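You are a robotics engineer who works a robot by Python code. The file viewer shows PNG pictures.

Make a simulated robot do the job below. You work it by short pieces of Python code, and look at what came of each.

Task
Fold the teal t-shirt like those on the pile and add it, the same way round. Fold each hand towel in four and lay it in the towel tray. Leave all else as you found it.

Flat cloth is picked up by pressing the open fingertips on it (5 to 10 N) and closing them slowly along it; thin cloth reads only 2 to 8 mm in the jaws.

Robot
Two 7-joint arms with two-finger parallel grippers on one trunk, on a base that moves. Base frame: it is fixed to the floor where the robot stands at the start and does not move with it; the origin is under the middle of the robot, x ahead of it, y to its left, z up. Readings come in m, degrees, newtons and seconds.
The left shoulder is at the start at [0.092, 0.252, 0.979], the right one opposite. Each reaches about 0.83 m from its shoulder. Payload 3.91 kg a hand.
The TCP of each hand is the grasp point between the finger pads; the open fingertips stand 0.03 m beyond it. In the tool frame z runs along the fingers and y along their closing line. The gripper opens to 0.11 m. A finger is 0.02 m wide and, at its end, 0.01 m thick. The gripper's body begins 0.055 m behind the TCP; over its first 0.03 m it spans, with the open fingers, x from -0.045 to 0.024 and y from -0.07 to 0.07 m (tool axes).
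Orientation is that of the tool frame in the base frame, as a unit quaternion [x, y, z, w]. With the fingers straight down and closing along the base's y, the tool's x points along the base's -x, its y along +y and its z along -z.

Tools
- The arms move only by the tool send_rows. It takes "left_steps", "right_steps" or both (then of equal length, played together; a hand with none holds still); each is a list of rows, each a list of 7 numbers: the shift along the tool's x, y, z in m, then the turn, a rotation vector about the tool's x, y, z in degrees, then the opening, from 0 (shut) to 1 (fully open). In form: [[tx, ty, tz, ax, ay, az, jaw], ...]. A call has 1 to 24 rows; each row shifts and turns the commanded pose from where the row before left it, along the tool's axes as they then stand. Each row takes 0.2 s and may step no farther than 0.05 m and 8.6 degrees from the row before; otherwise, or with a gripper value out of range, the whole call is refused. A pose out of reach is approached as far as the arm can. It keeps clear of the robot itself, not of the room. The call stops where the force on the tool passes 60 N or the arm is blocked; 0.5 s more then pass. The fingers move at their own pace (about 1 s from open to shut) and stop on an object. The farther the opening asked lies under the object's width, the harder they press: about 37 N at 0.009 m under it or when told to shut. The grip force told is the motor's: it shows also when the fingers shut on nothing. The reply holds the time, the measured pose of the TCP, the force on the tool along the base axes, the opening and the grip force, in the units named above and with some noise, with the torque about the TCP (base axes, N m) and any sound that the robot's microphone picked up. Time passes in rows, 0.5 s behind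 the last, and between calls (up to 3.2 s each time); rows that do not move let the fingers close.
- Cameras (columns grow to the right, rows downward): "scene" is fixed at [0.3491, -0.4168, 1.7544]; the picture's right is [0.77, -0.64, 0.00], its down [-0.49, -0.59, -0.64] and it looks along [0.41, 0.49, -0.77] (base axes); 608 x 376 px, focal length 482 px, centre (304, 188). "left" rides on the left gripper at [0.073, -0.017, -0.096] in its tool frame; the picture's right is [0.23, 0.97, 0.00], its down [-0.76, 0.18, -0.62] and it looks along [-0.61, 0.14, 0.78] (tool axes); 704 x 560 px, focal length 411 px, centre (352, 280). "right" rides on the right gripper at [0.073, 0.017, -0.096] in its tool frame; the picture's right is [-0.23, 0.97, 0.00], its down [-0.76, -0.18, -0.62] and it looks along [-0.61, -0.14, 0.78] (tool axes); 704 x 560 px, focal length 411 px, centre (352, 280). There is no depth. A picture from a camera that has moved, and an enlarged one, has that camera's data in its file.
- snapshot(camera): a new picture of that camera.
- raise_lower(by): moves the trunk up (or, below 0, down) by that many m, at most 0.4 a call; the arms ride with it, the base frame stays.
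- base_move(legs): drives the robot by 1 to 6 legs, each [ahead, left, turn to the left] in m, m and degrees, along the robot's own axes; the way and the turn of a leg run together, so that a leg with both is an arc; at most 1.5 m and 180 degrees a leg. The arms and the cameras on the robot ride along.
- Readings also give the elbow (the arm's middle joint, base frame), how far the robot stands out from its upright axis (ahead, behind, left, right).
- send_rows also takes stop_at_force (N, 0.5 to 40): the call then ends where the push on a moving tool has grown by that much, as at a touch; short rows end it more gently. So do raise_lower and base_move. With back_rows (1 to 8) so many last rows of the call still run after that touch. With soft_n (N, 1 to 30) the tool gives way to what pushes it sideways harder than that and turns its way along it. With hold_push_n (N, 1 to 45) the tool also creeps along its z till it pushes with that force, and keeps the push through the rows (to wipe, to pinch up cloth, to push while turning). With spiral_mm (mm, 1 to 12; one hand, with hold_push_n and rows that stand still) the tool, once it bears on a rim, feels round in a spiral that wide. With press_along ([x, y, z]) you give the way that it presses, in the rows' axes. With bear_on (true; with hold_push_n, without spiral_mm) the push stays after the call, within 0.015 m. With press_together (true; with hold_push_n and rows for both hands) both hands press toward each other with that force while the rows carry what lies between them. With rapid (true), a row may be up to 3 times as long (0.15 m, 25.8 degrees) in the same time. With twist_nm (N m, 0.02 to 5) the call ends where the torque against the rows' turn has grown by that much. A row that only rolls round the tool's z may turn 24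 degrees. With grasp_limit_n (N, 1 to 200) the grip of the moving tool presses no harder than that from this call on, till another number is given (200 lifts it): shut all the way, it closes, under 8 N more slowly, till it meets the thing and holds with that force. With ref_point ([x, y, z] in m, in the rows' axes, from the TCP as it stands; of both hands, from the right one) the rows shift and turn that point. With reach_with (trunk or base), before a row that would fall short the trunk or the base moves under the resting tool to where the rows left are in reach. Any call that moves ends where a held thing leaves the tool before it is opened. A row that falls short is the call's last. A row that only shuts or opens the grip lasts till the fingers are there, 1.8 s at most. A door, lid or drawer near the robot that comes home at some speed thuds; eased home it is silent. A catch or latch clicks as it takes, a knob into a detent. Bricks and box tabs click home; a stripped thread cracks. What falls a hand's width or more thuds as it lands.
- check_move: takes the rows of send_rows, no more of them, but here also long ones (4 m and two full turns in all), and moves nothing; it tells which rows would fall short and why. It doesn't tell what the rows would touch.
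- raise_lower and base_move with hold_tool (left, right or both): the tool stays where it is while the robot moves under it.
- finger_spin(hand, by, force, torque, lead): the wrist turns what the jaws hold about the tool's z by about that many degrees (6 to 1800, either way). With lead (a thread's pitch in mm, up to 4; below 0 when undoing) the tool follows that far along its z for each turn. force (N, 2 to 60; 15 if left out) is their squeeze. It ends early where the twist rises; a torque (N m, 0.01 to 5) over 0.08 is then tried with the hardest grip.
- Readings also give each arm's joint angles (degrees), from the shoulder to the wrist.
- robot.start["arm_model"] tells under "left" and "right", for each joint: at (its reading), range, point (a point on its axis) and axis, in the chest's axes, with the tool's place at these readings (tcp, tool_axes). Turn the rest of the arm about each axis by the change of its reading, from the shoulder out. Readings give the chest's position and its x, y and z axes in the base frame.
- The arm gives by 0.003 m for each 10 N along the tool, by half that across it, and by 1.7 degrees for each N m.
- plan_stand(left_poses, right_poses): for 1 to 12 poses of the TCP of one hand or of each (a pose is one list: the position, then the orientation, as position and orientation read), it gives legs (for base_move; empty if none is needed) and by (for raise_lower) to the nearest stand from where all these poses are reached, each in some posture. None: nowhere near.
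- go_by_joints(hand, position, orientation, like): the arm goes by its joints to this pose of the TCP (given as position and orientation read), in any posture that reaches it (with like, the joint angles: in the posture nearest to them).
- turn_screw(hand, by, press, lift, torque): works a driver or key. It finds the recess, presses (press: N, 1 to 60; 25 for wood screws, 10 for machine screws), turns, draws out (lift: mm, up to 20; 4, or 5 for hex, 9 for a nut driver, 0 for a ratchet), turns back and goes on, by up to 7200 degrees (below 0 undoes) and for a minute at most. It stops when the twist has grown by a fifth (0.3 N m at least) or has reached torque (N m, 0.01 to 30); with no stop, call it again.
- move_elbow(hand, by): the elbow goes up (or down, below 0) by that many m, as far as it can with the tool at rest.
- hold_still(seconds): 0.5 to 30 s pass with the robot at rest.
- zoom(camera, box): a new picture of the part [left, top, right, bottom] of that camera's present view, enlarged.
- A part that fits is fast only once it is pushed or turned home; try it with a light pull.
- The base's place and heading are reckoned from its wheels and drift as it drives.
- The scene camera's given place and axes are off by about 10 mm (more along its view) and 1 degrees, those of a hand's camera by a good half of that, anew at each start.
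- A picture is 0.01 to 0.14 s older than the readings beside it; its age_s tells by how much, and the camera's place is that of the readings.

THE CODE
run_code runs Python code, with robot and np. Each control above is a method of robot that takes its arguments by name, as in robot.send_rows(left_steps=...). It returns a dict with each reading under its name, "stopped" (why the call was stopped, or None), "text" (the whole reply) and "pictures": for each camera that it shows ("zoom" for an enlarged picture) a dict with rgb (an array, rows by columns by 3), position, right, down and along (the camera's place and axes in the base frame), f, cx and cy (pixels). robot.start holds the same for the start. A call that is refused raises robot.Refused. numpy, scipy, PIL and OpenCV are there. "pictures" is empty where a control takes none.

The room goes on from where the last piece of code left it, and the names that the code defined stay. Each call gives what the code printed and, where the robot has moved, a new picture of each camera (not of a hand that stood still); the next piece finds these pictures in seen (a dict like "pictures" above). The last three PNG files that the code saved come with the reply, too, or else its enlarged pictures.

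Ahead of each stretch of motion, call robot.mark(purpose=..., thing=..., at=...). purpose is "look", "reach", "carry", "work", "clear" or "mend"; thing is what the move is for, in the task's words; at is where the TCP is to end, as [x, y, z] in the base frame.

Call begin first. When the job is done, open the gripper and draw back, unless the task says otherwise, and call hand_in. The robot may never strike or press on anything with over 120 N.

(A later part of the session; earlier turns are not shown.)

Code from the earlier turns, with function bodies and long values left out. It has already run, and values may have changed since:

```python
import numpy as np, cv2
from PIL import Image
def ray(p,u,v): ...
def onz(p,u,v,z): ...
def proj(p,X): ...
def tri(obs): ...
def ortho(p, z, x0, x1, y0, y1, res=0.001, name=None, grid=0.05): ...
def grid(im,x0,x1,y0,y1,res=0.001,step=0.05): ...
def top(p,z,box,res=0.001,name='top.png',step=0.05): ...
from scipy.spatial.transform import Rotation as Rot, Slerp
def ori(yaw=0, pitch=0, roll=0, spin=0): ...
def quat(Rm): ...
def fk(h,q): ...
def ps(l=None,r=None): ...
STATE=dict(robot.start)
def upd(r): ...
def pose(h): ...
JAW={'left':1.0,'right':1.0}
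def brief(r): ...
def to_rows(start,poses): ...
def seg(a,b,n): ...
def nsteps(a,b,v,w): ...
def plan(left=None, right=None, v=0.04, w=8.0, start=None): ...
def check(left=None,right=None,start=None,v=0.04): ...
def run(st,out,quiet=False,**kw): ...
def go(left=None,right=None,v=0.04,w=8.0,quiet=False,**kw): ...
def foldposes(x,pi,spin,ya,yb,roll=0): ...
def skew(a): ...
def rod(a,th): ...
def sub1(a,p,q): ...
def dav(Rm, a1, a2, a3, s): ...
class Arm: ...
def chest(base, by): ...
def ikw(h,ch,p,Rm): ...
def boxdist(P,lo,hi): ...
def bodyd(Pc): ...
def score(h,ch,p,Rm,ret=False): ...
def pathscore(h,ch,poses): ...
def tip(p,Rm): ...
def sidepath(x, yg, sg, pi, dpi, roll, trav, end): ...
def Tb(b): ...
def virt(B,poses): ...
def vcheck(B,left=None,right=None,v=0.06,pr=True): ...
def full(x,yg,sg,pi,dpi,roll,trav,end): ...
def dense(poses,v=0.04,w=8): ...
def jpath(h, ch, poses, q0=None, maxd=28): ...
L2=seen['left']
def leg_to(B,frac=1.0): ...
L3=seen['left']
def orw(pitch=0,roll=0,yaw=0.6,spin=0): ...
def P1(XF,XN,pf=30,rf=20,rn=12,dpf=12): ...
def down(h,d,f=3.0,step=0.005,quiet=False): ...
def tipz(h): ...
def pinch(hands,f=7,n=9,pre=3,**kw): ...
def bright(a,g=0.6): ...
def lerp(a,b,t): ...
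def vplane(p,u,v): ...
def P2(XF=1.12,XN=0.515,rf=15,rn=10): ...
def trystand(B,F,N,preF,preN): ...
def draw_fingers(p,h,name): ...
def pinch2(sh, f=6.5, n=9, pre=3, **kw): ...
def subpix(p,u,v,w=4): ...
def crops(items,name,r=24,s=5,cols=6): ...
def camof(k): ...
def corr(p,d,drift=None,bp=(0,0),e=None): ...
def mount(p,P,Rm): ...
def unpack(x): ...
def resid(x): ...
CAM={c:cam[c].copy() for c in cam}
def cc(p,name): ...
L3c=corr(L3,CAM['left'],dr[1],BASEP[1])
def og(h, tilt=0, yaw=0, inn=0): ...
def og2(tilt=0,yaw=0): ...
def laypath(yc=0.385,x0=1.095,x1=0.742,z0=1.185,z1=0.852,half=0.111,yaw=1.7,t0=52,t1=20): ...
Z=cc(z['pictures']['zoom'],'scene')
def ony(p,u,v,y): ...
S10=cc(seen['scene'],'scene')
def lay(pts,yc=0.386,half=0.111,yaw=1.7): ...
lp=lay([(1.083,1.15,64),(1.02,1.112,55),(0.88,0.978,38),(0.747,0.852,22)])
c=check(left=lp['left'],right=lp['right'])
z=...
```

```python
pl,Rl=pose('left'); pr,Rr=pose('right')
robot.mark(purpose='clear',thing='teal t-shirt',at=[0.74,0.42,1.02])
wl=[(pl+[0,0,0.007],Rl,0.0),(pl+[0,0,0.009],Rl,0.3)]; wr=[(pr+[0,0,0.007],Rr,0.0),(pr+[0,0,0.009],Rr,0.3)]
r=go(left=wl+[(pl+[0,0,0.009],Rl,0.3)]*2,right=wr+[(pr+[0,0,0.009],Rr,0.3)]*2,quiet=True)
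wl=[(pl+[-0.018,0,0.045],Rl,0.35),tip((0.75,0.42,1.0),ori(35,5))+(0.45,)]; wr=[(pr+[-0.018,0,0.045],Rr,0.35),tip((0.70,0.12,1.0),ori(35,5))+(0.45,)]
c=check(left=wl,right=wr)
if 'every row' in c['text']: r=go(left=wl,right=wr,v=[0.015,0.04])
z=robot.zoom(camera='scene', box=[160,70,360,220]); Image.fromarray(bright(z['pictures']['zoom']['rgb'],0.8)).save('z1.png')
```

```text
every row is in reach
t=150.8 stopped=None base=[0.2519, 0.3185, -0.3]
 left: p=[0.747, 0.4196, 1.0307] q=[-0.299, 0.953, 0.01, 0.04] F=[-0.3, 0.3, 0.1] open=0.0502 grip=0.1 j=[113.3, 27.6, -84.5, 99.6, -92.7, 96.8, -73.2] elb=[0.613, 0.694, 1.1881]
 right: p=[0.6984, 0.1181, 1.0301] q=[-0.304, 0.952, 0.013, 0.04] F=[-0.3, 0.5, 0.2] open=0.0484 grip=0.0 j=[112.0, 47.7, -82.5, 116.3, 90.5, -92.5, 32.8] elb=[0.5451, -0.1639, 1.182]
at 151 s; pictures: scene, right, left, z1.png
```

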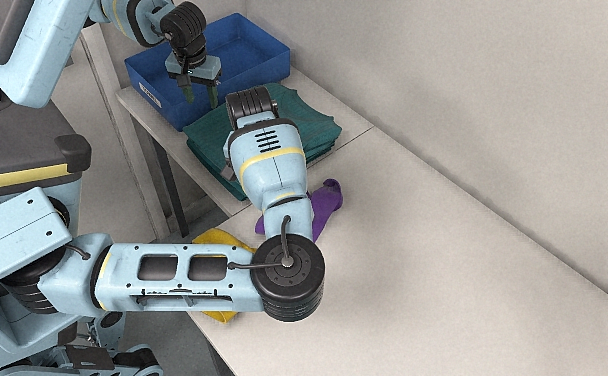

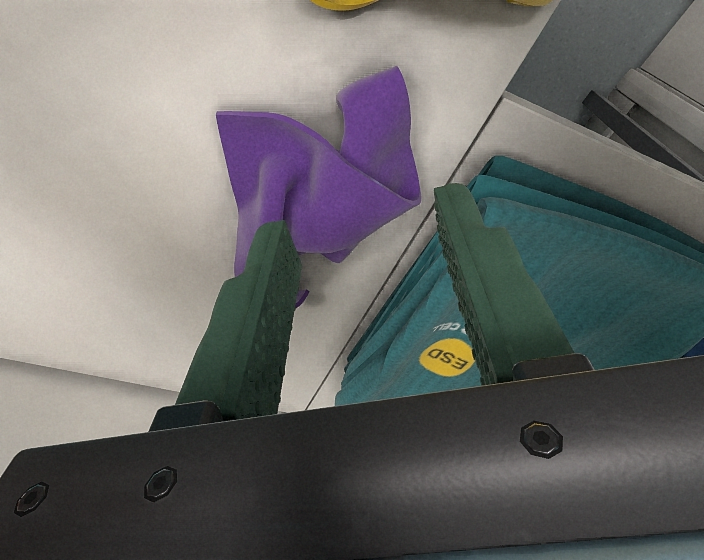

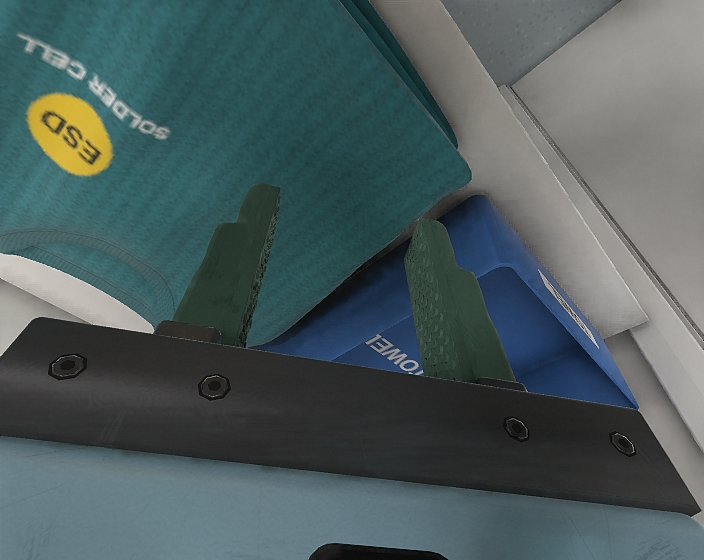

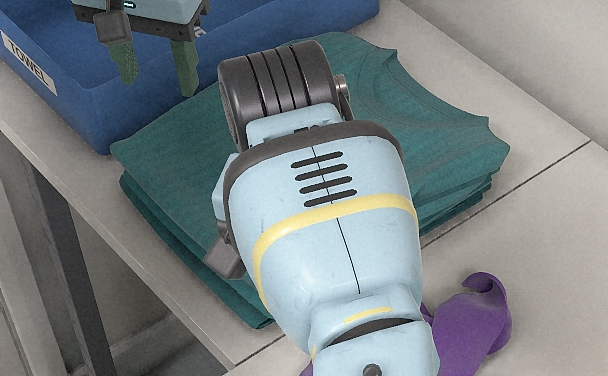

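```python
R10=cc(seen['right'],'right'); L10=cc(seen['left'],'left')
z=robot.zoom(camera='right', box=[170,50,470,320]); ZP=cc(z['pictures']['zoom'],'right'); Image.fromarray(bright(ZP['rgb'],0.75)).save('z1.png')
def crop(p,box,s,g=0.75): 
    return cv2.resize(bright(p['rgb'][box[1]:box[3],box[0]:box[2]],g),None,fx=s,fy=s,interpolation=cv2.INTER_CUBIC)
Image.fromarray(np.hstack([crop(L2,(0,110,240,330),3),crop(L3,(464,30,704,305),2.4)])).save('z2.png')
_=top(L10,0.86,(0.65,1.15,0.15,0.7),0.0007,'t1.png')
```

```text
at 151 s; pictures: z1.png, z2.png, t1.png
```

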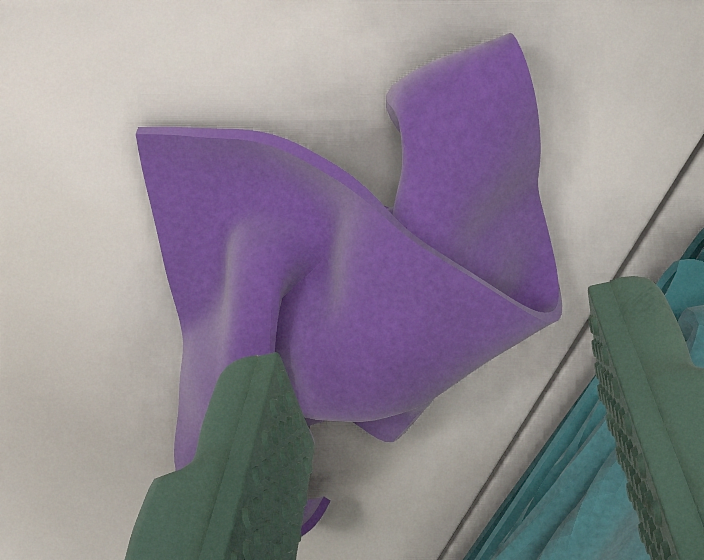

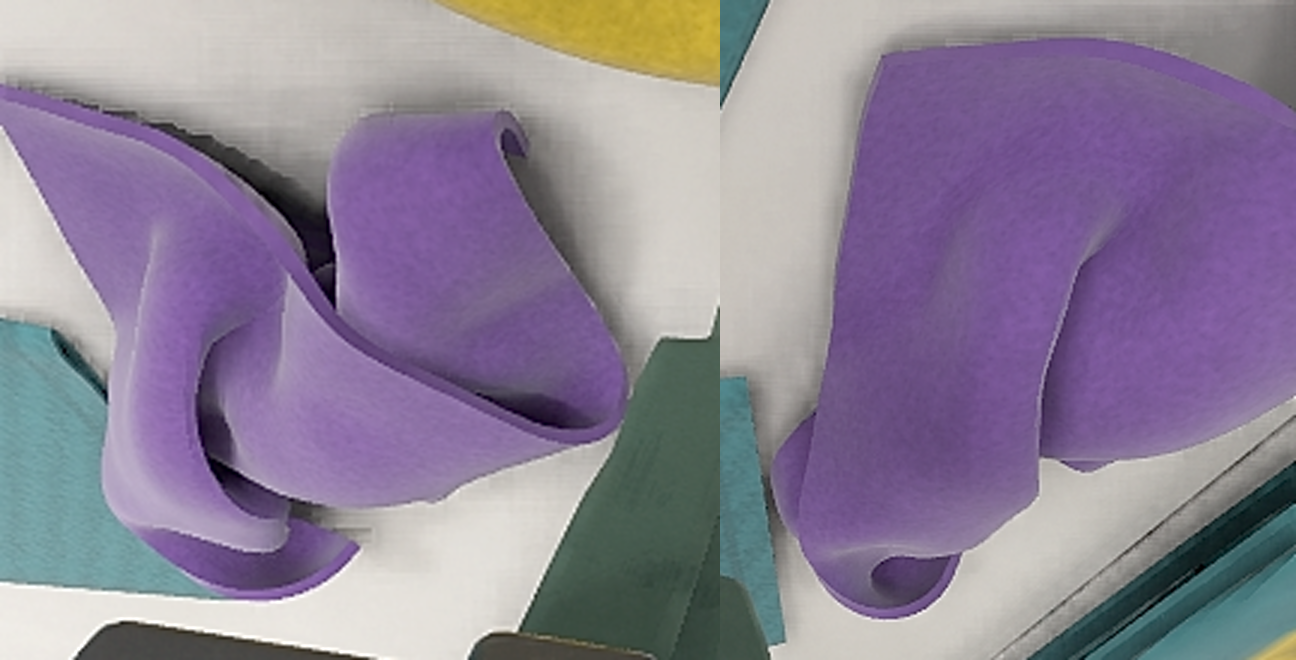

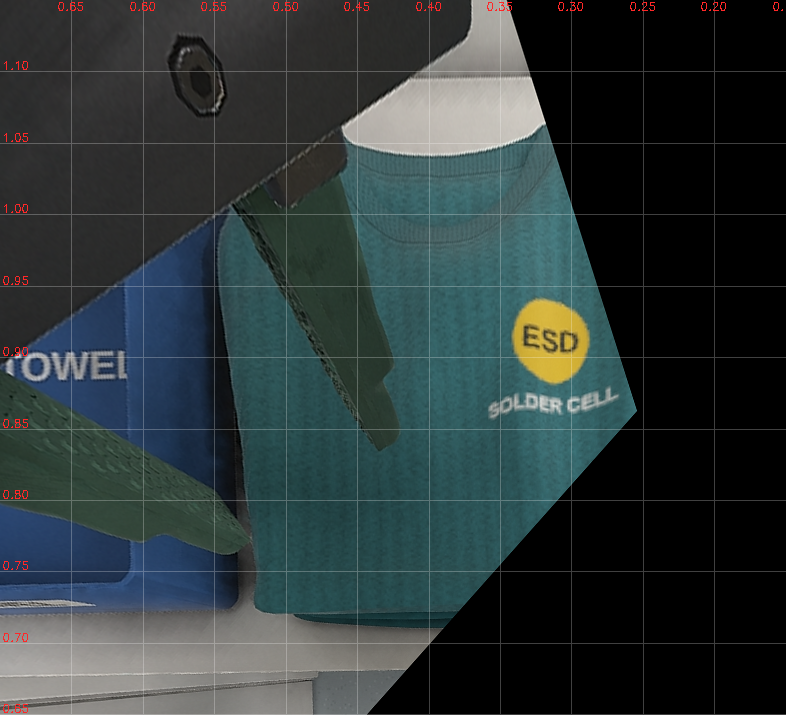

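```python
box=(0.66,0.98,-0.05,0.27)
a=grid(bright(ortho(ZP,0.806,*box,0.0005),0.8),*box,0.0005,0.02); b=grid(bright(ortho(L3c,0.806,*box,0.0005),0.8),*box,0.0005,0.02)
Image.fromarray(np.hstack([a,b])).save('t1.png')
```

```text
at 151 s; pictures: t1.png
```

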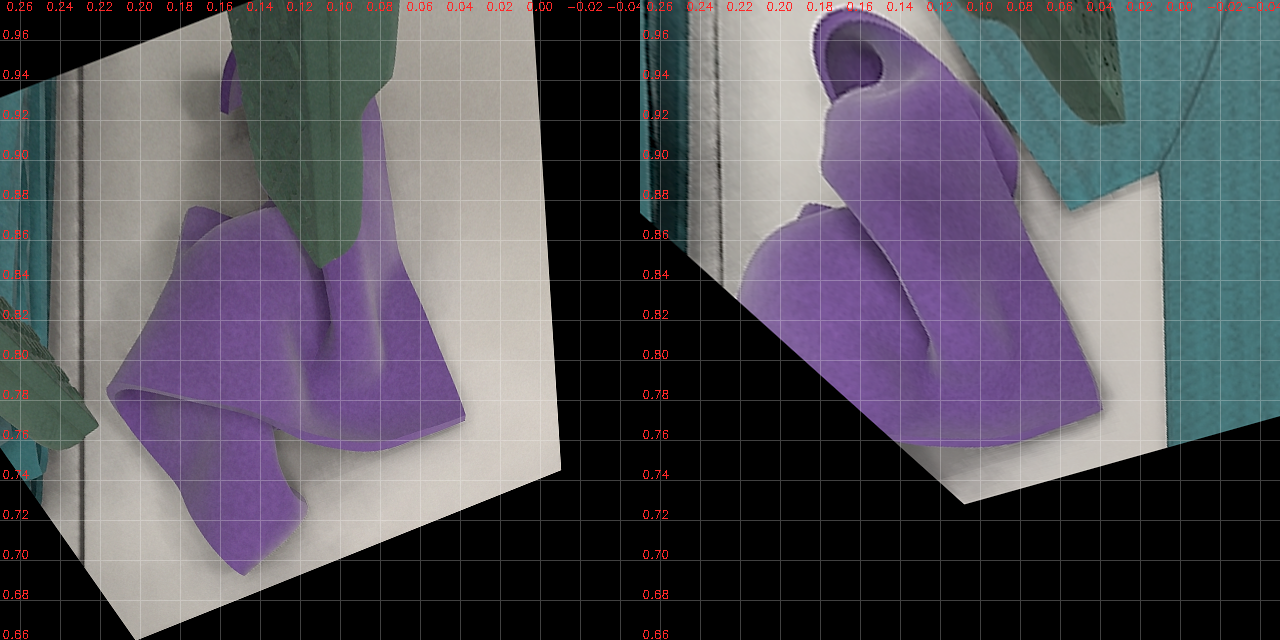

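```python
B4=(0.22,-0.06,0)
A=np.array([0.774,0.039]); ang=67; u=np.array([np.cos(np.radians(ang)),np.sin(np.radians(ang))]); g=A+0.026*u
pL=tip((g[0],g[1],0.94),ori(ang-90)); pR=(np.array([0.66,-0.33,1.06]),ori(90,0)) 
def oin(inn,yaw=90,tilt=0):
    # hand whose camera side is at -y when yaw=90; inn>0 swings the fingers away from the camera side
    return ori(yaw,inn,tilt)
pR=(np.array([0.68,-0.30,1.06]),oin(45))
vL=virt(B4,[pL])[0]; vR=virt(B4,[pR])[0]; print(vL[0],vR[0])
c=check(left=[vL],right=[vR])
if 'every row' in c['text']:
    robot.mark(purpose='reach',thing='purple hand towel',at=[float(g[0]),float(g[1]),0.833])
    r=go(left=[(*vL,0.036/0.11)],right=[(*vR,0.6)],v=0.045)
    b=STATE['robot x, y, heading']
    r=upd(robot.base_move(legs=[[-0.045,-0.06,0.3],[0.0,-0.17,0],[0.013,-0.148,0]])); brief(r)
```

```text
[0.8167 0.4385 0.97  ] [0.7106 0.0761 1.06  ]
every row is in reach
t=153.1 stopped=None base=[0.2519, 0.3186, -0.3]
 left: p=[0.8172, 0.4383, 0.97] q=[0.204, 0.979, 0.001, 0.002] F=[-0.5, 0.2, -0.2] open=0.0361 grip=0.1 j=[108.8, 24.3, -88.1, 80.1, -93.5, 89.9, -147.6] elb=[0.6189, 0.676, 1.162]
 right: p=[0.7108, 0.0764, 1.06] q=[-0.652, 0.655, 0.268, 0.273] F=[-0.5, 0.3, 0.2] open=0.0645 grip=0.0 j=[96.1, 65.9, -67.3, 107.7, 120.9, -70.3, -53.2] elb=[0.457, -0.2291, 1.146]
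t=157.7 stopped=None base=[0.2188, -0.0612, -0.3]
 left: p=[0.7836, 0.0619, 0.9702] q=[0.202, 0.979, 0.002, 0.001] F=[-0.7, 0.2, 0.1] open=0.0361 grip=0.2 j=[108.8, 24.3, -88.0, 79.9, -93.4, 90.0, -147.5] elb=[0.586, 0.2981, 1.1621]
 right: p=[0.6768, -0.3004, 1.0601] q=[-0.652, 0.655, 0.267, 0.273] F=[-0.7, 0.5, 0.4] open=0.0645 grip=0.1 j=[96.1, 66.0, -67.3, 107.9, 120.8, -70.2, -53.0] elb=[0.4241, -0.6072, 1.146]
at 158 s; pictures: scene, right, left
```

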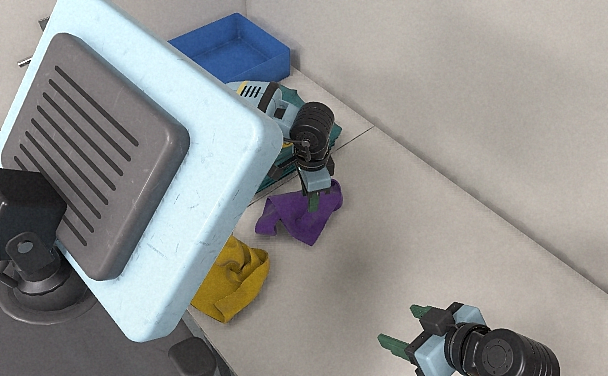

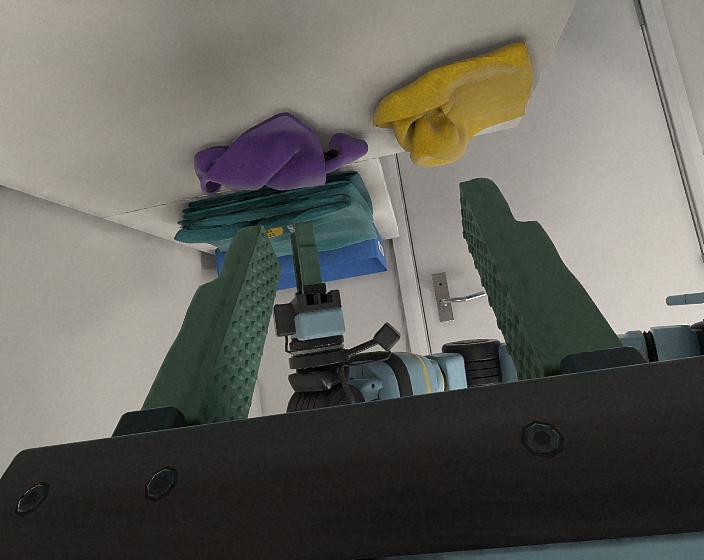

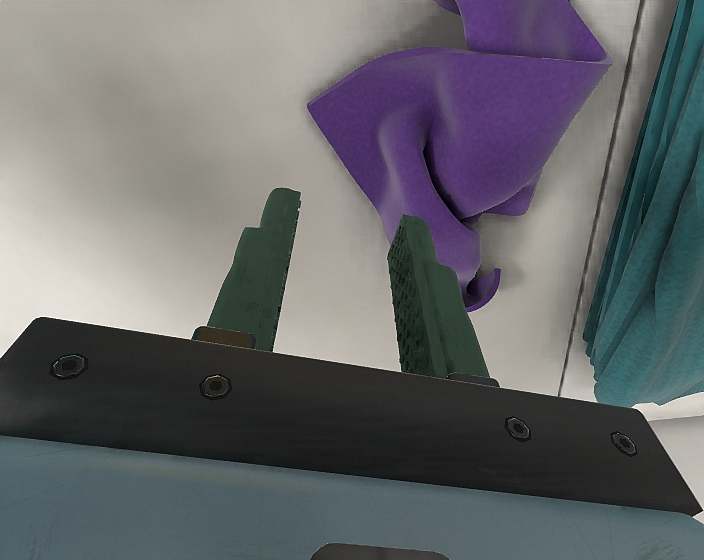

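```python
def cams():
    return {k:cc(v,k) for k,v in seen.items() if k in CAM}
C_=cams(); LP=C_['left']; RP=C_['right']
z=robot.zoom(camera='right', box=[150,150,420,300]); Image.fromarray(bright(z['pictures']['zoom']['rgb'],0.7)[::-1,::-1]).save('z1.png')
a=onz(LP,307,105,0.805); e1=onz(LP,345,77,0.807); e2=onz(LP,360,182,0.805); print(a,e1,e2)
d1=(e1-a)[:2]/np.linalg.norm((e1-a)[:2]); d2=(e2-a)[:2]/np.linalg.norm((e2-a)[:2]); u=(d1+d2)/np.linalg.norm(d1+d2); ang=np.degrees(np.arctan2(u[1],u[0])); print(ang)
g=a[:2]+0.026*u
def touch_pinch(h,g,Rm,f=6.5,zs=0.803,shift=(0,0,0),n=7,v=0.03):
    r=go(**{h:[tip((g[0],g[1],zs+0.022),Rm)]},v=v,quiet=True)
    r=go(**{h:[tip((g[0],g[1],zs-0.004),Rm)]},v=0.005,stop_at_force=2.5,quiet=True); print('touch',tipz(h),r['stopped'])
    return pinch2({h:shift},f=f,n=n,pre=2)
r=touch_pinch('left',g,ori(ang-90),shift=(0.008*u[0],0.008*u[1],0))
```

```text
[0.7737 0.0382 0.805 ] [0.7616 0.0645 0.807 ] [0.8303 0.0625 0.805 ]
68.92639206270418
touch (array([0.7822, 0.062 , 0.8042]), np.float64(0.8041963992042241)) stopped in row 6 (left hand): the force on the tool changed by as much as was asked; the commanded pose now lies on the row's line, as far along as the tool got
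t=163.1 stopped=None base=[0.2188, -0.0617, -0.3]
 left: p=[0.7856, 0.0687, 0.8333] q=[0.182, 0.983, -0.003, -0.002] F=[-1.3, -1.4, 6.1] open=0.0066 grip=3.9 j=[96.9, 22.2, -92.6, 72.1, -100.7, 77.7, -149.4] elb=[0.5781, 0.286, 1.0941]
 right: p=[0.6764, -0.3019, 1.0602] q=[-0.651, 0.655, 0.268, 0.274] F=[-0.3, 0.3, 0.3] open=0.0645 grip=0.0 j=[96.1, 66.0, -67.3, 107.9, 120.8, -70.2, -53.0] elb=[0.4241, -0.608, 1.1459]
at 163 s; pictures: scene, left, z1.png
```

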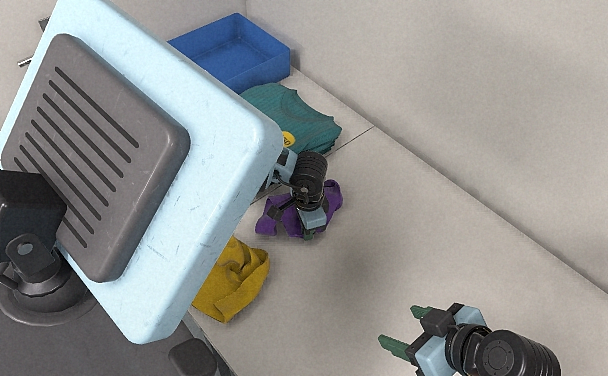

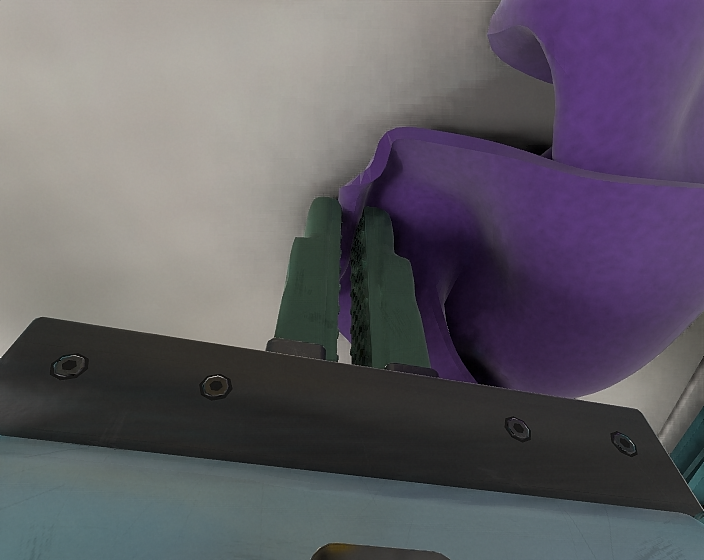

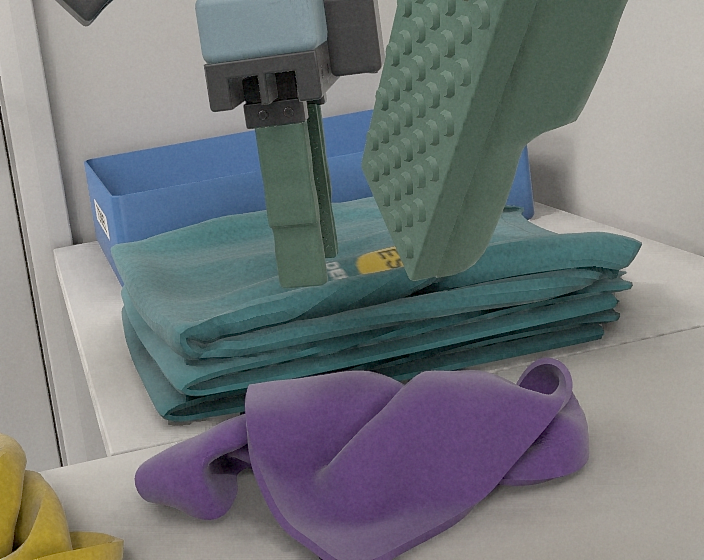

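```python
r=upd(robot.send_rows(left_steps=[[0,0,-0.0012,0,0,0,0.09],[0,0,0,0,0,0,0.0],[0,0,0,0,0,0,0.0]])); brief(r)
```

```text
t=164.0 stopped=None base=[0.2189, -0.0617, -0.3]
 left: p=[0.7862, 0.0701, 0.8336] q=[0.181, 0.983, 0.0, 0.002] F=[-0.3, -0.1, 5.9] open=0.0046 grip=23.7 j=[97.0, 22.4, -92.8, 72.5, -101.3, 77.5, -149.0] elb=[0.5781, 0.2871, 1.0939]
 right: p=[0.6766, -0.3017, 1.0602] q=[-0.652, 0.655, 0.268, 0.273] F=[-0.5, 0.2, 0.2] open=0.0645 grip=0.1 j=[96.1, 66.0, -67.3, 107.9, 120.8, -70.2, -53.0] elb=[0.4241, -0.608, 1.1459]
at 164 s; pictures: scene
```

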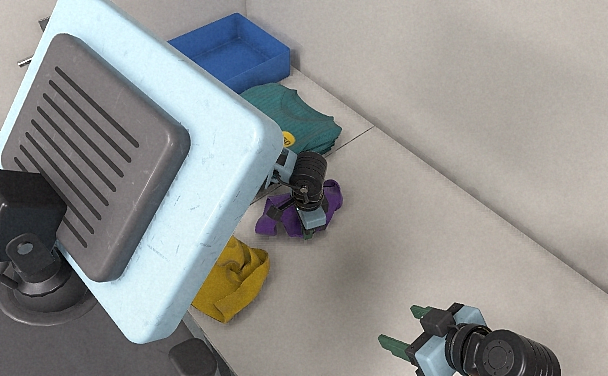

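```python
pl,Rl=pose('left')
for tl in (15,25,35):
    wl=[(pl+[-0.01,-0.01,0.12],ori(0)),tip((0.74,-0.02,1.24),og2(tl))]
    c=check(left=wl)
    if 'every row' in c['text']: break
if 'every row' in c['text']:
    robot.mark(purpose='work',thing='purple hand towel',at=[float(x) for x in wl[-1][0]])
    r=go(left=wl,v=0.03)
    rr=robot.snapshot(camera='right'); Image.fromarray(rr['pictures']['right']['rgb']).save('z2.png')
    z=robot.zoom(camera='scene', box=[230,90,440,290]); Image.fromarray(bright(z['pictures']['zoom']['rgb'],0.8)).save('z1.png')
```

```text
every row is in reach
t=167.9 stopped=None base=[0.2188, -0.0617, -0.3]
 left: p=[0.7326, -0.0195, 1.2667] q=[-0.699, 0.704, -0.09, 0.09] F=[-0.4, 0.1, -0.6] open=0.0046 grip=22.9 j=[140.6, 14.1, -82.8, 77.4, -79.0, 103.0, -24.7] elb=[0.5591, 0.2399, 1.3399]
 right: p=[0.6768, -0.3017, 1.06] q=[-0.652, 0.655, 0.268, 0.273] F=[-0.5, 0.4, 0.1] open=0.0645 grip=0.0 j=[96.0, 66.0, -67.3, 107.9, 120.8, -70.2, -53.0] elb=[0.4241, -0.608, 1.1459]
at 168 s; pictures: scene, left, z2.png, z1.png
```

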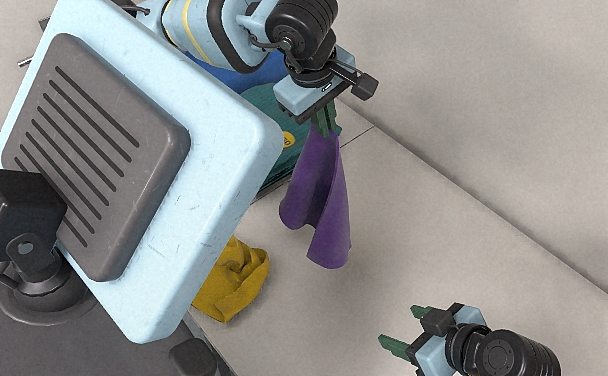

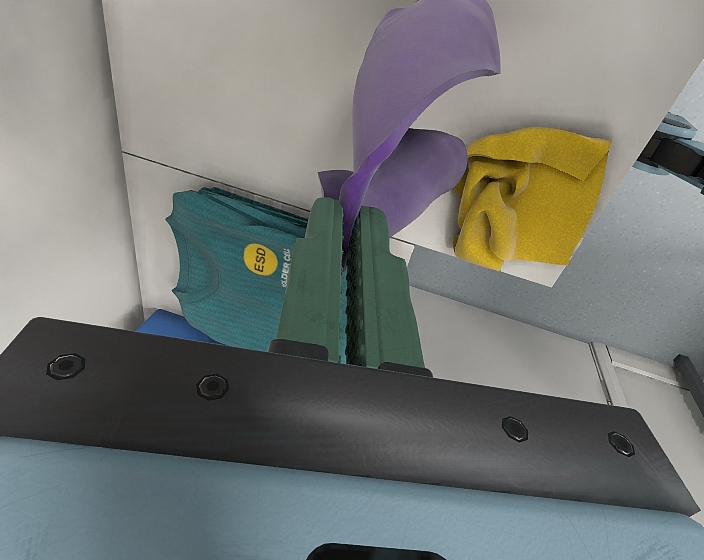

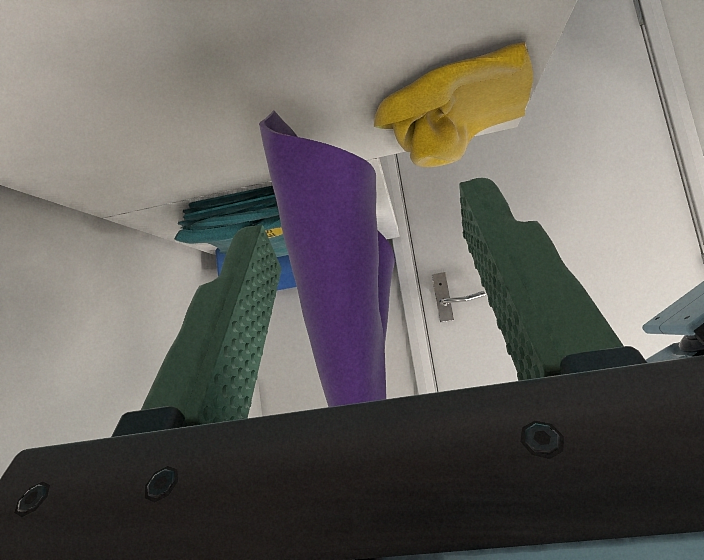

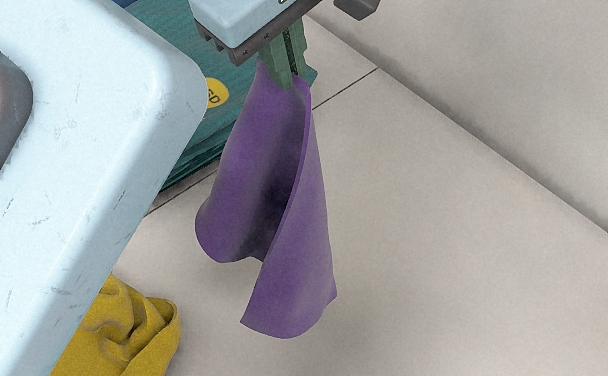

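```python
C_=cams(); LP=C_['left']; RP=cc(rr['pictures']['right'],'right'); SP=C_['scene']; ZS=cc(z['pictures']['zoom'],'scene')
z=robot.zoom(camera='left', box=[300,0,560,240]); ZL=cc(z['pictures']['zoom'],'left'); Image.fromarray(bright(ZL['rgb'],0.8)).save('z1.png')
z=robot.zoom(camera='right', box=[220,80,440,280]); ZR=cc(z['pictures']['zoom'],'right'); Image.fromarray(bright(ZR['rgb'],0.7)).save('z2.png')
Bc,e=tri([(ZS,240,322),(LP,500,72)]); print('B',Bc,e,proj(RP,Bc),proj(ZR,Bc))
Cc,e=tri([(ZS,337,295),(RP,274,110)]); print('C',Cc,e,proj(LP,Cc))
At=tipz('left')[0]; print(At,np.linalg.norm(Bc-At),np.linalg.norm(Cc-At))
```

```text
B [ 0.6776 -0.0436  0.9426] [array([4.1, 1.3]), array([1. , 5.2])] [384.8218 185.9469] [505.128  296.2705]
C [ 0.7941 -0.0485  0.856 ] [array([-14.1,  15.8]), array([-18.7,  16.3])] [395.0117  27.8462]
[ 0.7402 -0.0195  1.2377] 0.302598880084643 0.3865796813380335
at 172 s; pictures: z1.png, z2.png
```

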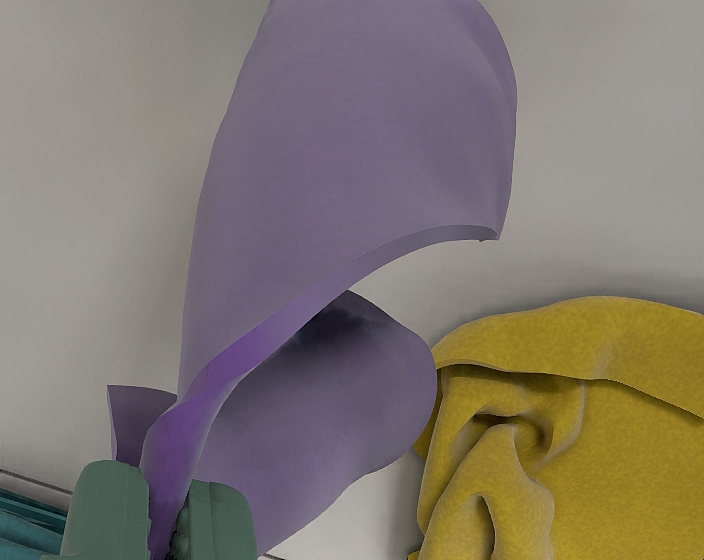

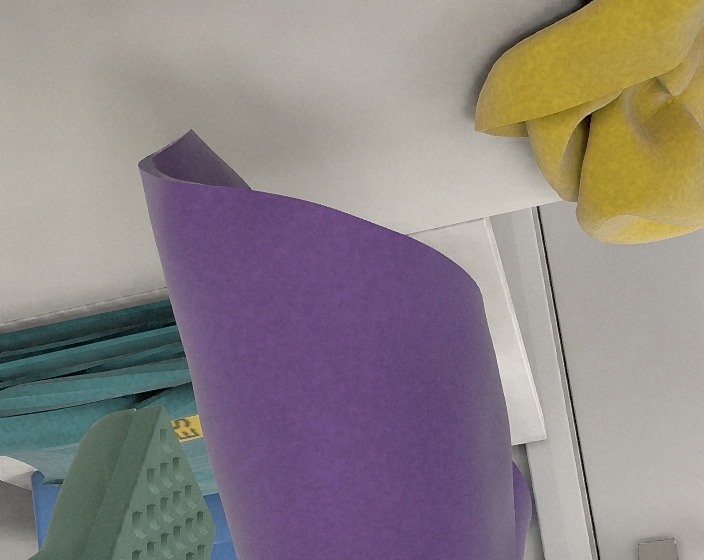

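```python
Bc,e=tri([(ZS,240,322),(ZL,498,238),(ZR,483,297)]); print('B',Bc,e)
box=(0.58,0.88,-0.17,0.13)
a=grid(bright(ortho(LP,Bc[2],*box,0.0005),0.8),*box,0.0005,0.02); b=grid(bright(ortho(ZS,Bc[2],*box,0.0005),0.8),*box,0.0005,0.02)
Image.fromarray(np.hstack([a,b])).save('t1.png')
```

```text
B [ 0.6804 -0.0275  0.934 ] [array([-3.7, -6. ]), array([ -5.7, -21.1]), array([14.8, -7.8])]
at 172 s; pictures: t1.png
```

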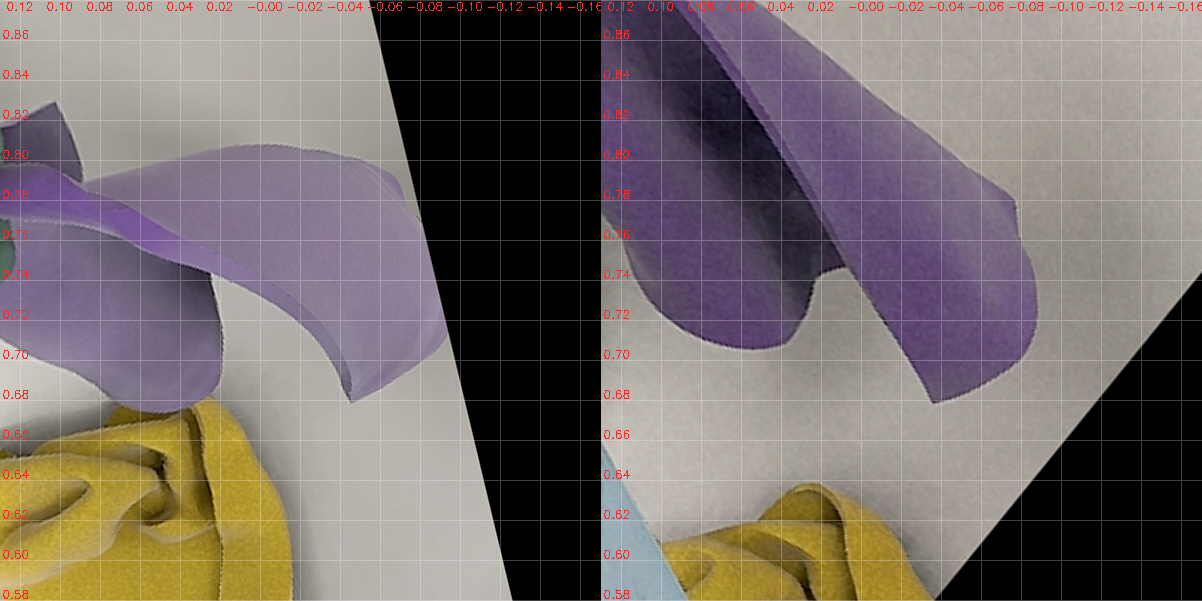

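```python
def rz(a): return Rot.from_euler('z',a,degrees=True).as_matrix()
At=tipz('left')[0]; pl,Rl=pose('left')
B0=np.array([0.678,-0.044,0.943]); B1_=At+rz(45)@(B0-At)
wl=[tip(At+[0,0,0.01],rz(45)@Rl)]; B1_[2]+=0.01
Rg=ori(20,72); pre=tip(B1_+[0,0,0.02]-0.07*Rg[:,2],Rg); print(B1_,pre[0])
c=check(left=wl*2,right=[pre,tip(B1_+[0,0,0.015]+0.03*Rg[:,2],Rg)])
if 'every row' in c['text']:
    robot.mark(purpose='reach',thing='purple hand towel',at=[float(x) for x in B1_])
    r=go(left=wl,right=[(*pre,0.5)],v=0.03,w=6.5)
```

```text
[ 0.7135 -0.0808  0.953 ] [ 0.6241 -0.1133  1.0039]
right hand would fall short: row 8, 9, 10 (row 8: joint 4 at its end (1 is at the shoulder); short by 0.018 m and 7.0 degrees; another posture of the arm reaches the last pose; with reach_with the robot looks for a place from which the rows are in reach)
at 176 s; pictures: scene
```

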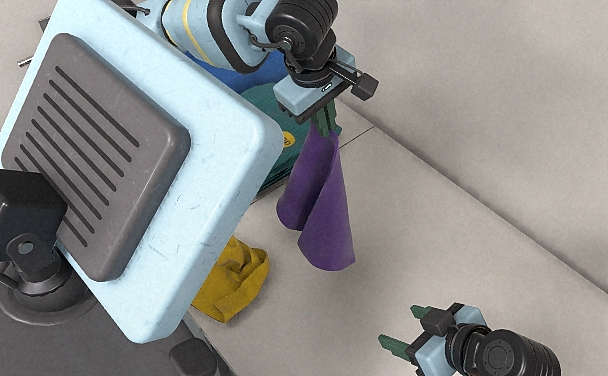

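```python
def snap(c): 
    return cc(robot.snapshot(camera=c)['pictures'][c],c)
def zoom(c,box,name=None,g=0.8):
    p=cc(robot.zoom(camera=c,box=[int(b) for b in box])['pictures']['zoom'],c)
    if name: Image.fromarray(bright(p['rgb'],g)).save(name)
    return p
ZS=zoom('scene',[230,90,440,290],'z1.png'); LP=snap('left'); Image.fromarray(LP['rgb']).save('z2.png'); RP=snap('right'); Image.fromarray(RP['rgb']).save('z3.png')
```

```text
at 180 s; pictures: z1.png, z2.png, z3.png
```

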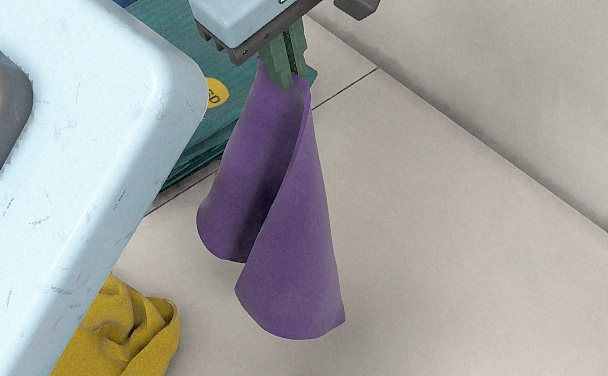

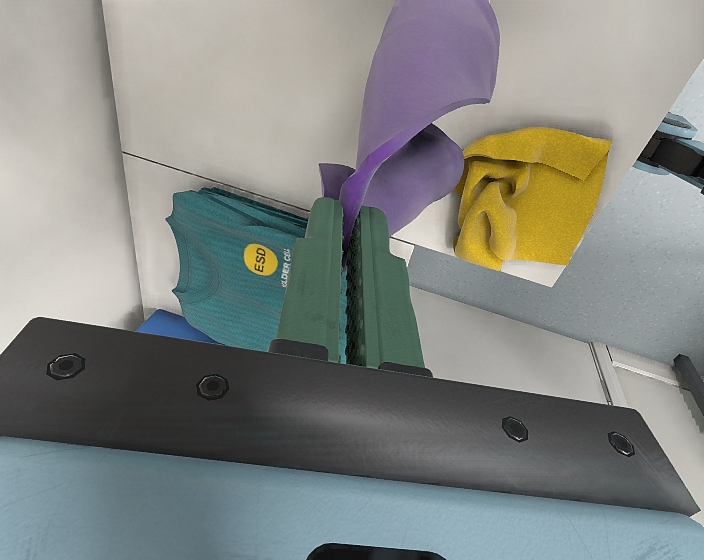

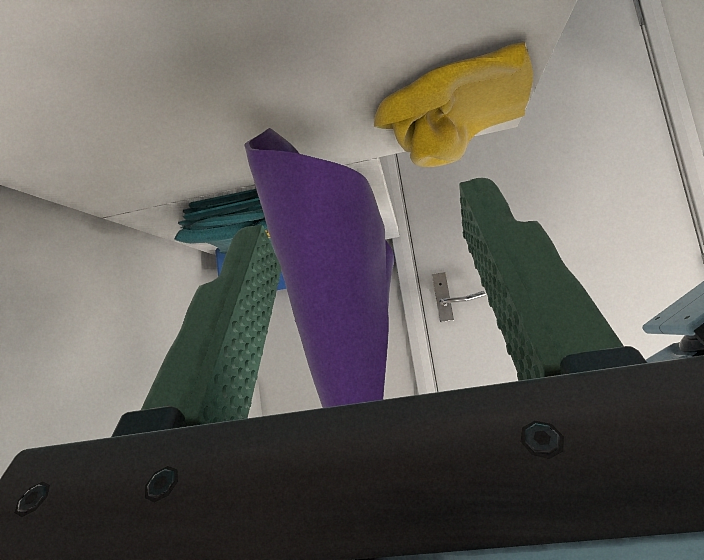

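```python
ims=[]
for i in range(6):
    r=upd(robot.hold_still(seconds=0.5)); p=robot.snapshot(camera='left')['pictures']['left']; ims.append(p['rgb'][0:240,300:540]); print(r['time_s'],end=' ')
Image.fromarray(np.vstack([np.hstack(ims[:3]),np.hstack(ims[3:])])).save('z1.png')
```

```text
180.3 181.0 181.6 182.3 183.0 183.8
at 184 s; pictures: scene, z1.png
```

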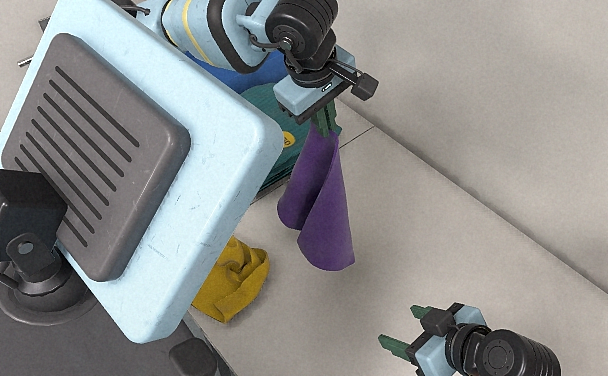

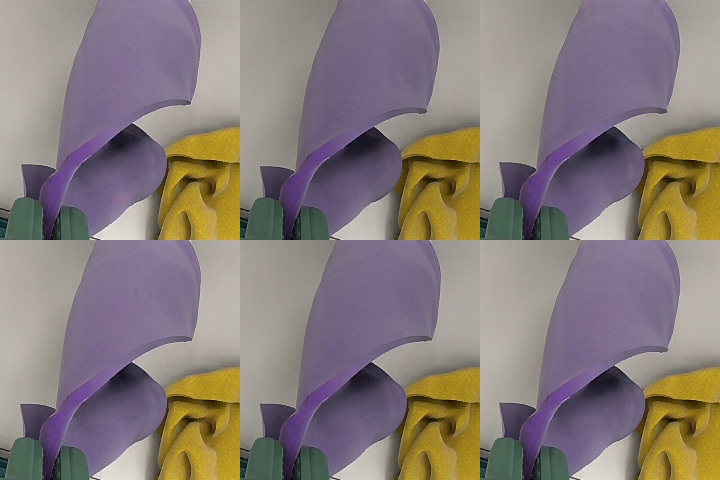

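```python
ZS=zoom('scene',[260,190,380,290],'z1.png'); LP=snap('left'); SP=snap('scene')
print(tri([(SP,298.5,242),(LP,488,106)]))
box=(0.58,0.88,-0.17,0.13)
a=grid(bright(ortho(LP,0.95,*box,0.0005),0.8),*box,0.0005,0.02); b=grid(bright(ortho(ZS,0.95,*box,0.0005),0.8),*box,0.0005,0.02)
Image.fromarray(np.hstack([a,b])).save('t1.png')
```

```text
(array([ 0.6823, -0.0248,  0.9856]), [array([0.5, 0.2]), array([0.2, 1.4])])
at 184 s; pictures: z1.png, t1.png
```

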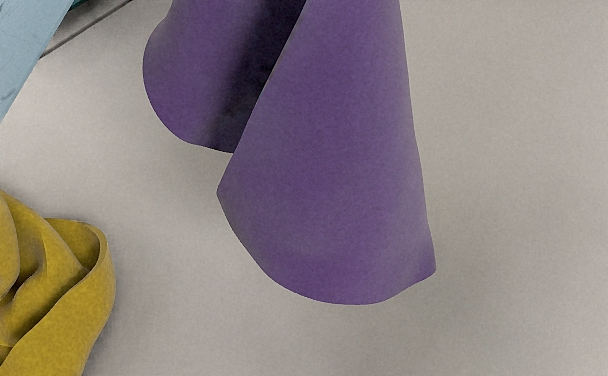

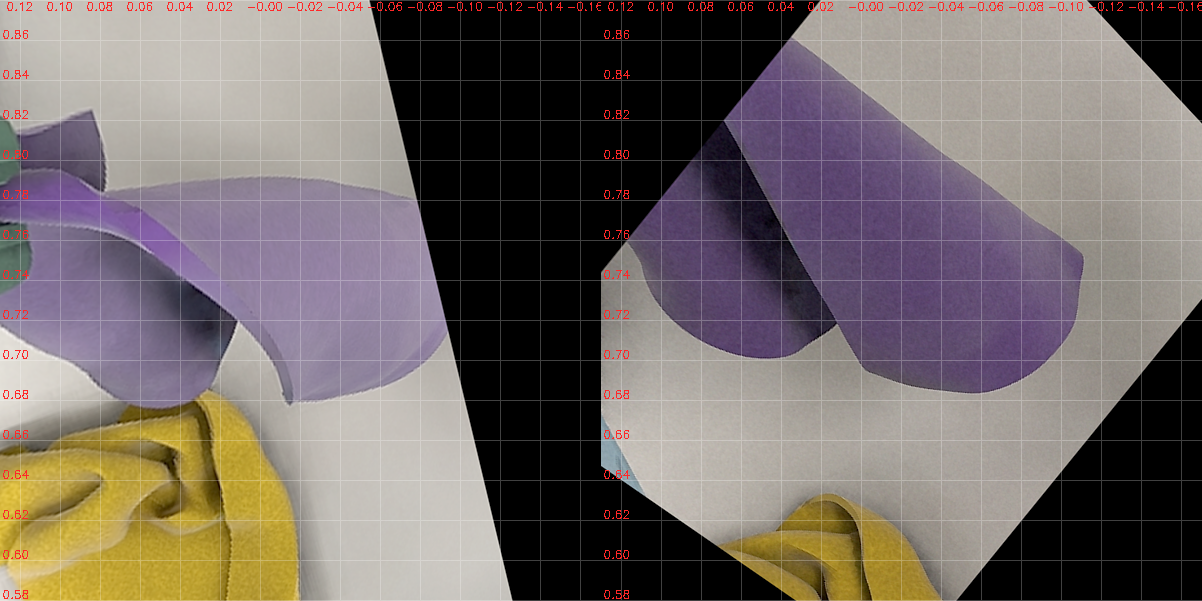

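```python
def smooth(st,out,n=None):
    # retime a dense path with eased start and end
    h0=next(iter(out)); m=len(out[h0]); n=n or int(np.ceil(m*1.5)); res={}
    for h in out:
        P=[(st[h][0],st[h][1],JAW[h])]+out[h]; res[h]=[]
        for k in range(1,n+1):
            t=k/n; s=(3*t*t-2*t**3)*m; i=min(int(s),m-1); f=s-i
            p,Rm=lerp(P[i],P[i+1],f); res[h].append((p,Rm,P[i][2]+(P[i+1][2]-P[i][2])*f))
    return res
def gos(left=None,right=None,v=0.04,w=8.0,quiet=False,**kw):
    st,out=plan(left,right,v,w); return run(st,smooth(st,out),quiet,**kw)
At=tipz('left')[0]; pl,Rl=pose('left'); B0=np.array([0.682,-0.025,0.986])
ROT=60; A1=np.array([0.77,0.02,1.215]); B1_=A1+rz(ROT)@(B0-At)
wl=[tip(A1,rz(ROT)@Rl)]
Rg=ori(-30+ROT,72); pre=tip(B1_+[0,0,0.015]-0.06*Rg[:,2]-0.01*Rg[:,1],Rg); print(B1_,pre[0])
c=check(left=wl*2,right=[pre,tip(B1_+[0,0,0.015]+0.03*Rg[:,2],Rg)])
if 'every row' in c['text']:
    robot.mark(purpose='reach',thing='purple hand towel',at=[float(x) for x in B1_])
    r=gos(left=wl,right=[(*pre,0.48)],v=0.03,w=6.5)
    r=upd(robot.hold_still(seconds=3))
```

```text
[ 0.7458 -0.0335  0.963 ] [ 0.6767 -0.085   1.0059]
every row is in reach
t=187.3 stopped=None base=[0.2188, -0.0617, -0.3]
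 left: p=[0.7666, 0.0144, 1.2437] q=[0.958, -0.259, 0.033, -0.12] F=[-0.7, 0.2, -0.4] open=0.0046 grip=23.2 j=[145.1, 8.3, -99.6, 63.6, -72.3, 106.3, 22.3] elb=[0.5529, 0.207, 1.3569]
 right: p=[0.6776, -0.0852, 1.0063] q=[-0.21, 0.782, 0.153, 0.567] F=[-1.0, 0.5, 0.5] open=0.0537 grip=0.0 j=[66.0, 31.9, -67.8, 133.1, -2.3, -67.8, 57.9] elb=[0.481, -0.4681, 0.9729]
at 190 s; pictures: scene, right, left
```

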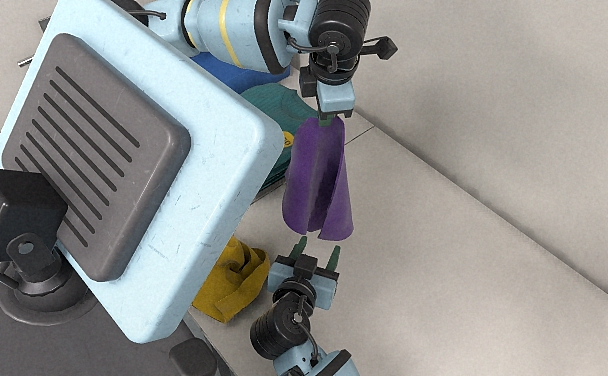

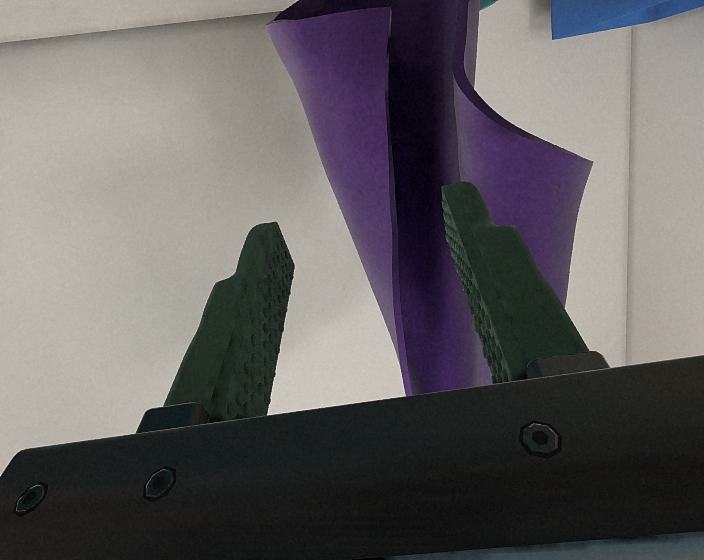

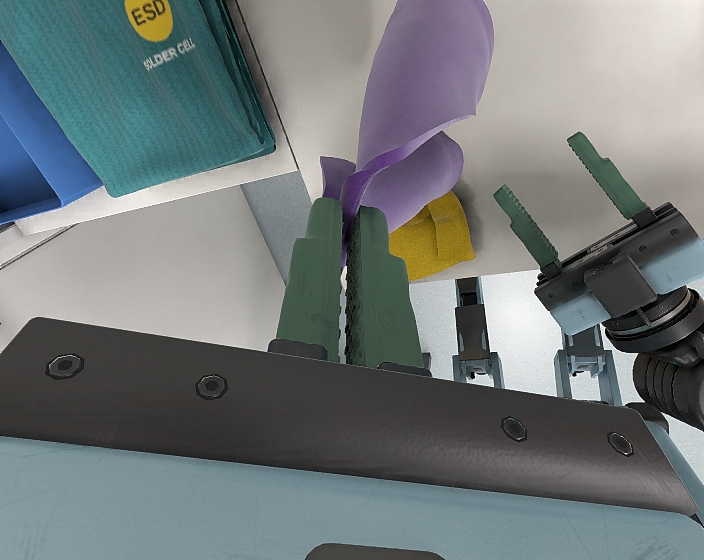

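```python
C_=cams(); LP,RP,SP=C_['left'],C_['right'],C_['scene']
Bc,e=tri([(RP,391,8),(LP,476,115),(SP,318,237)]); print(Bc,e)
Bc2,e=tri([(RP,391,8),(LP,476,115)]); print(Bc2,e)
pr,Rr=pose('right'); print('in tool',Rr.T@(Bc2-pr), 'len',np.linalg.norm(Bc2-tipz('left')[0]))
print('D',tri([(RP,592,162),(LP,321,157)]))
box=(0.64,0.9,-0.14,0.12)
a=grid(bright(ortho(LP,Bc2[2],*box,0.0005),0.8),*box,0.0005,0.02); b=grid(bright(ortho(zoom('scene',[270,170,390,290]),Bc2[2],*box,0.0005),0.8),*box,0.0005,0.02)
Image.fromarray(np.hstack([a,b])).save('t1.png')
```

```text
[ 0.739 -0.019  0.928] [array([ 7.8, 15.5]), array([-5. , -3.7]), array([0.5, 4.4])]
[ 0.7341 -0.0236  0.9234] [array([ 2.3, -0.3]), array([ 0.8, -0.7])]
in tool [0.054  0.0247 0.1017] len 0.2968193244403107
D (array([0.748 , 0.1054, 1.0129]), [array([-2.3, -0.5]), array([-0.5,  1.4])])
at 190 s; pictures: t1.png
```

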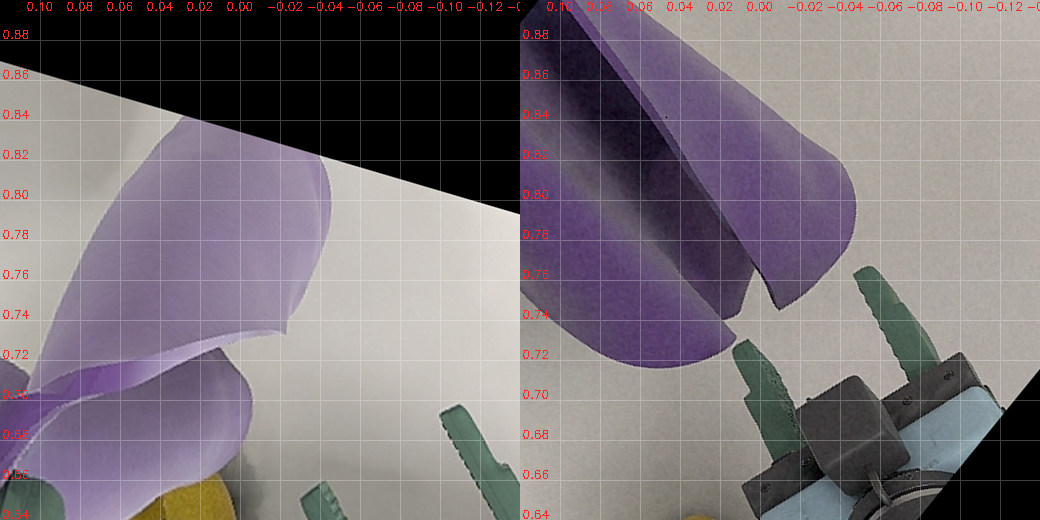

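```python
Bc=np.array([0.7355,-0.022,0.925]); Rg=ori(14,74); a_=Rg[:,2]; ah=np.array([a_[0],a_[1],0])/np.linalg.norm(a_[:2])
fin=tip(Bc+0.03*ah+[0,0,0.012]-0.008*Rg[:,1],Rg); mid=(fin[0]-0.055*a_,Rg)
c=check(right=[mid,fin])
if 'every row' in c['text']:
    r=gos(right=[(*mid,0.42),(*fin,0.42)],v=0.015,w=5)
```

```text
every row is in reach
t=193.5 stopped=None base=[0.2188, -0.0617, -0.3]
 left: p=[0.7665, 0.0143, 1.2436] q=[0.957, -0.26, 0.034, -0.121] F=[-0.8, 0.1, -0.5] open=0.0046 grip=23.1 j=[145.0, 8.3, -99.6, 63.7, -72.3, 106.2, 22.3] elb=[0.5529, 0.207, 1.3569]
 right: p=[0.7382, -0.0295, 0.9449] q=[-0.097, 0.793, 0.07, 0.598] F=[-1.0, 0.8, 0.6] open=0.0447 grip=0.1 j=[62.2, 13.5, -71.3, 108.8, -23.2, -72.6, 66.8] elb=[0.487, -0.366, 0.9331]
at 194 s; pictures: scene, right
```

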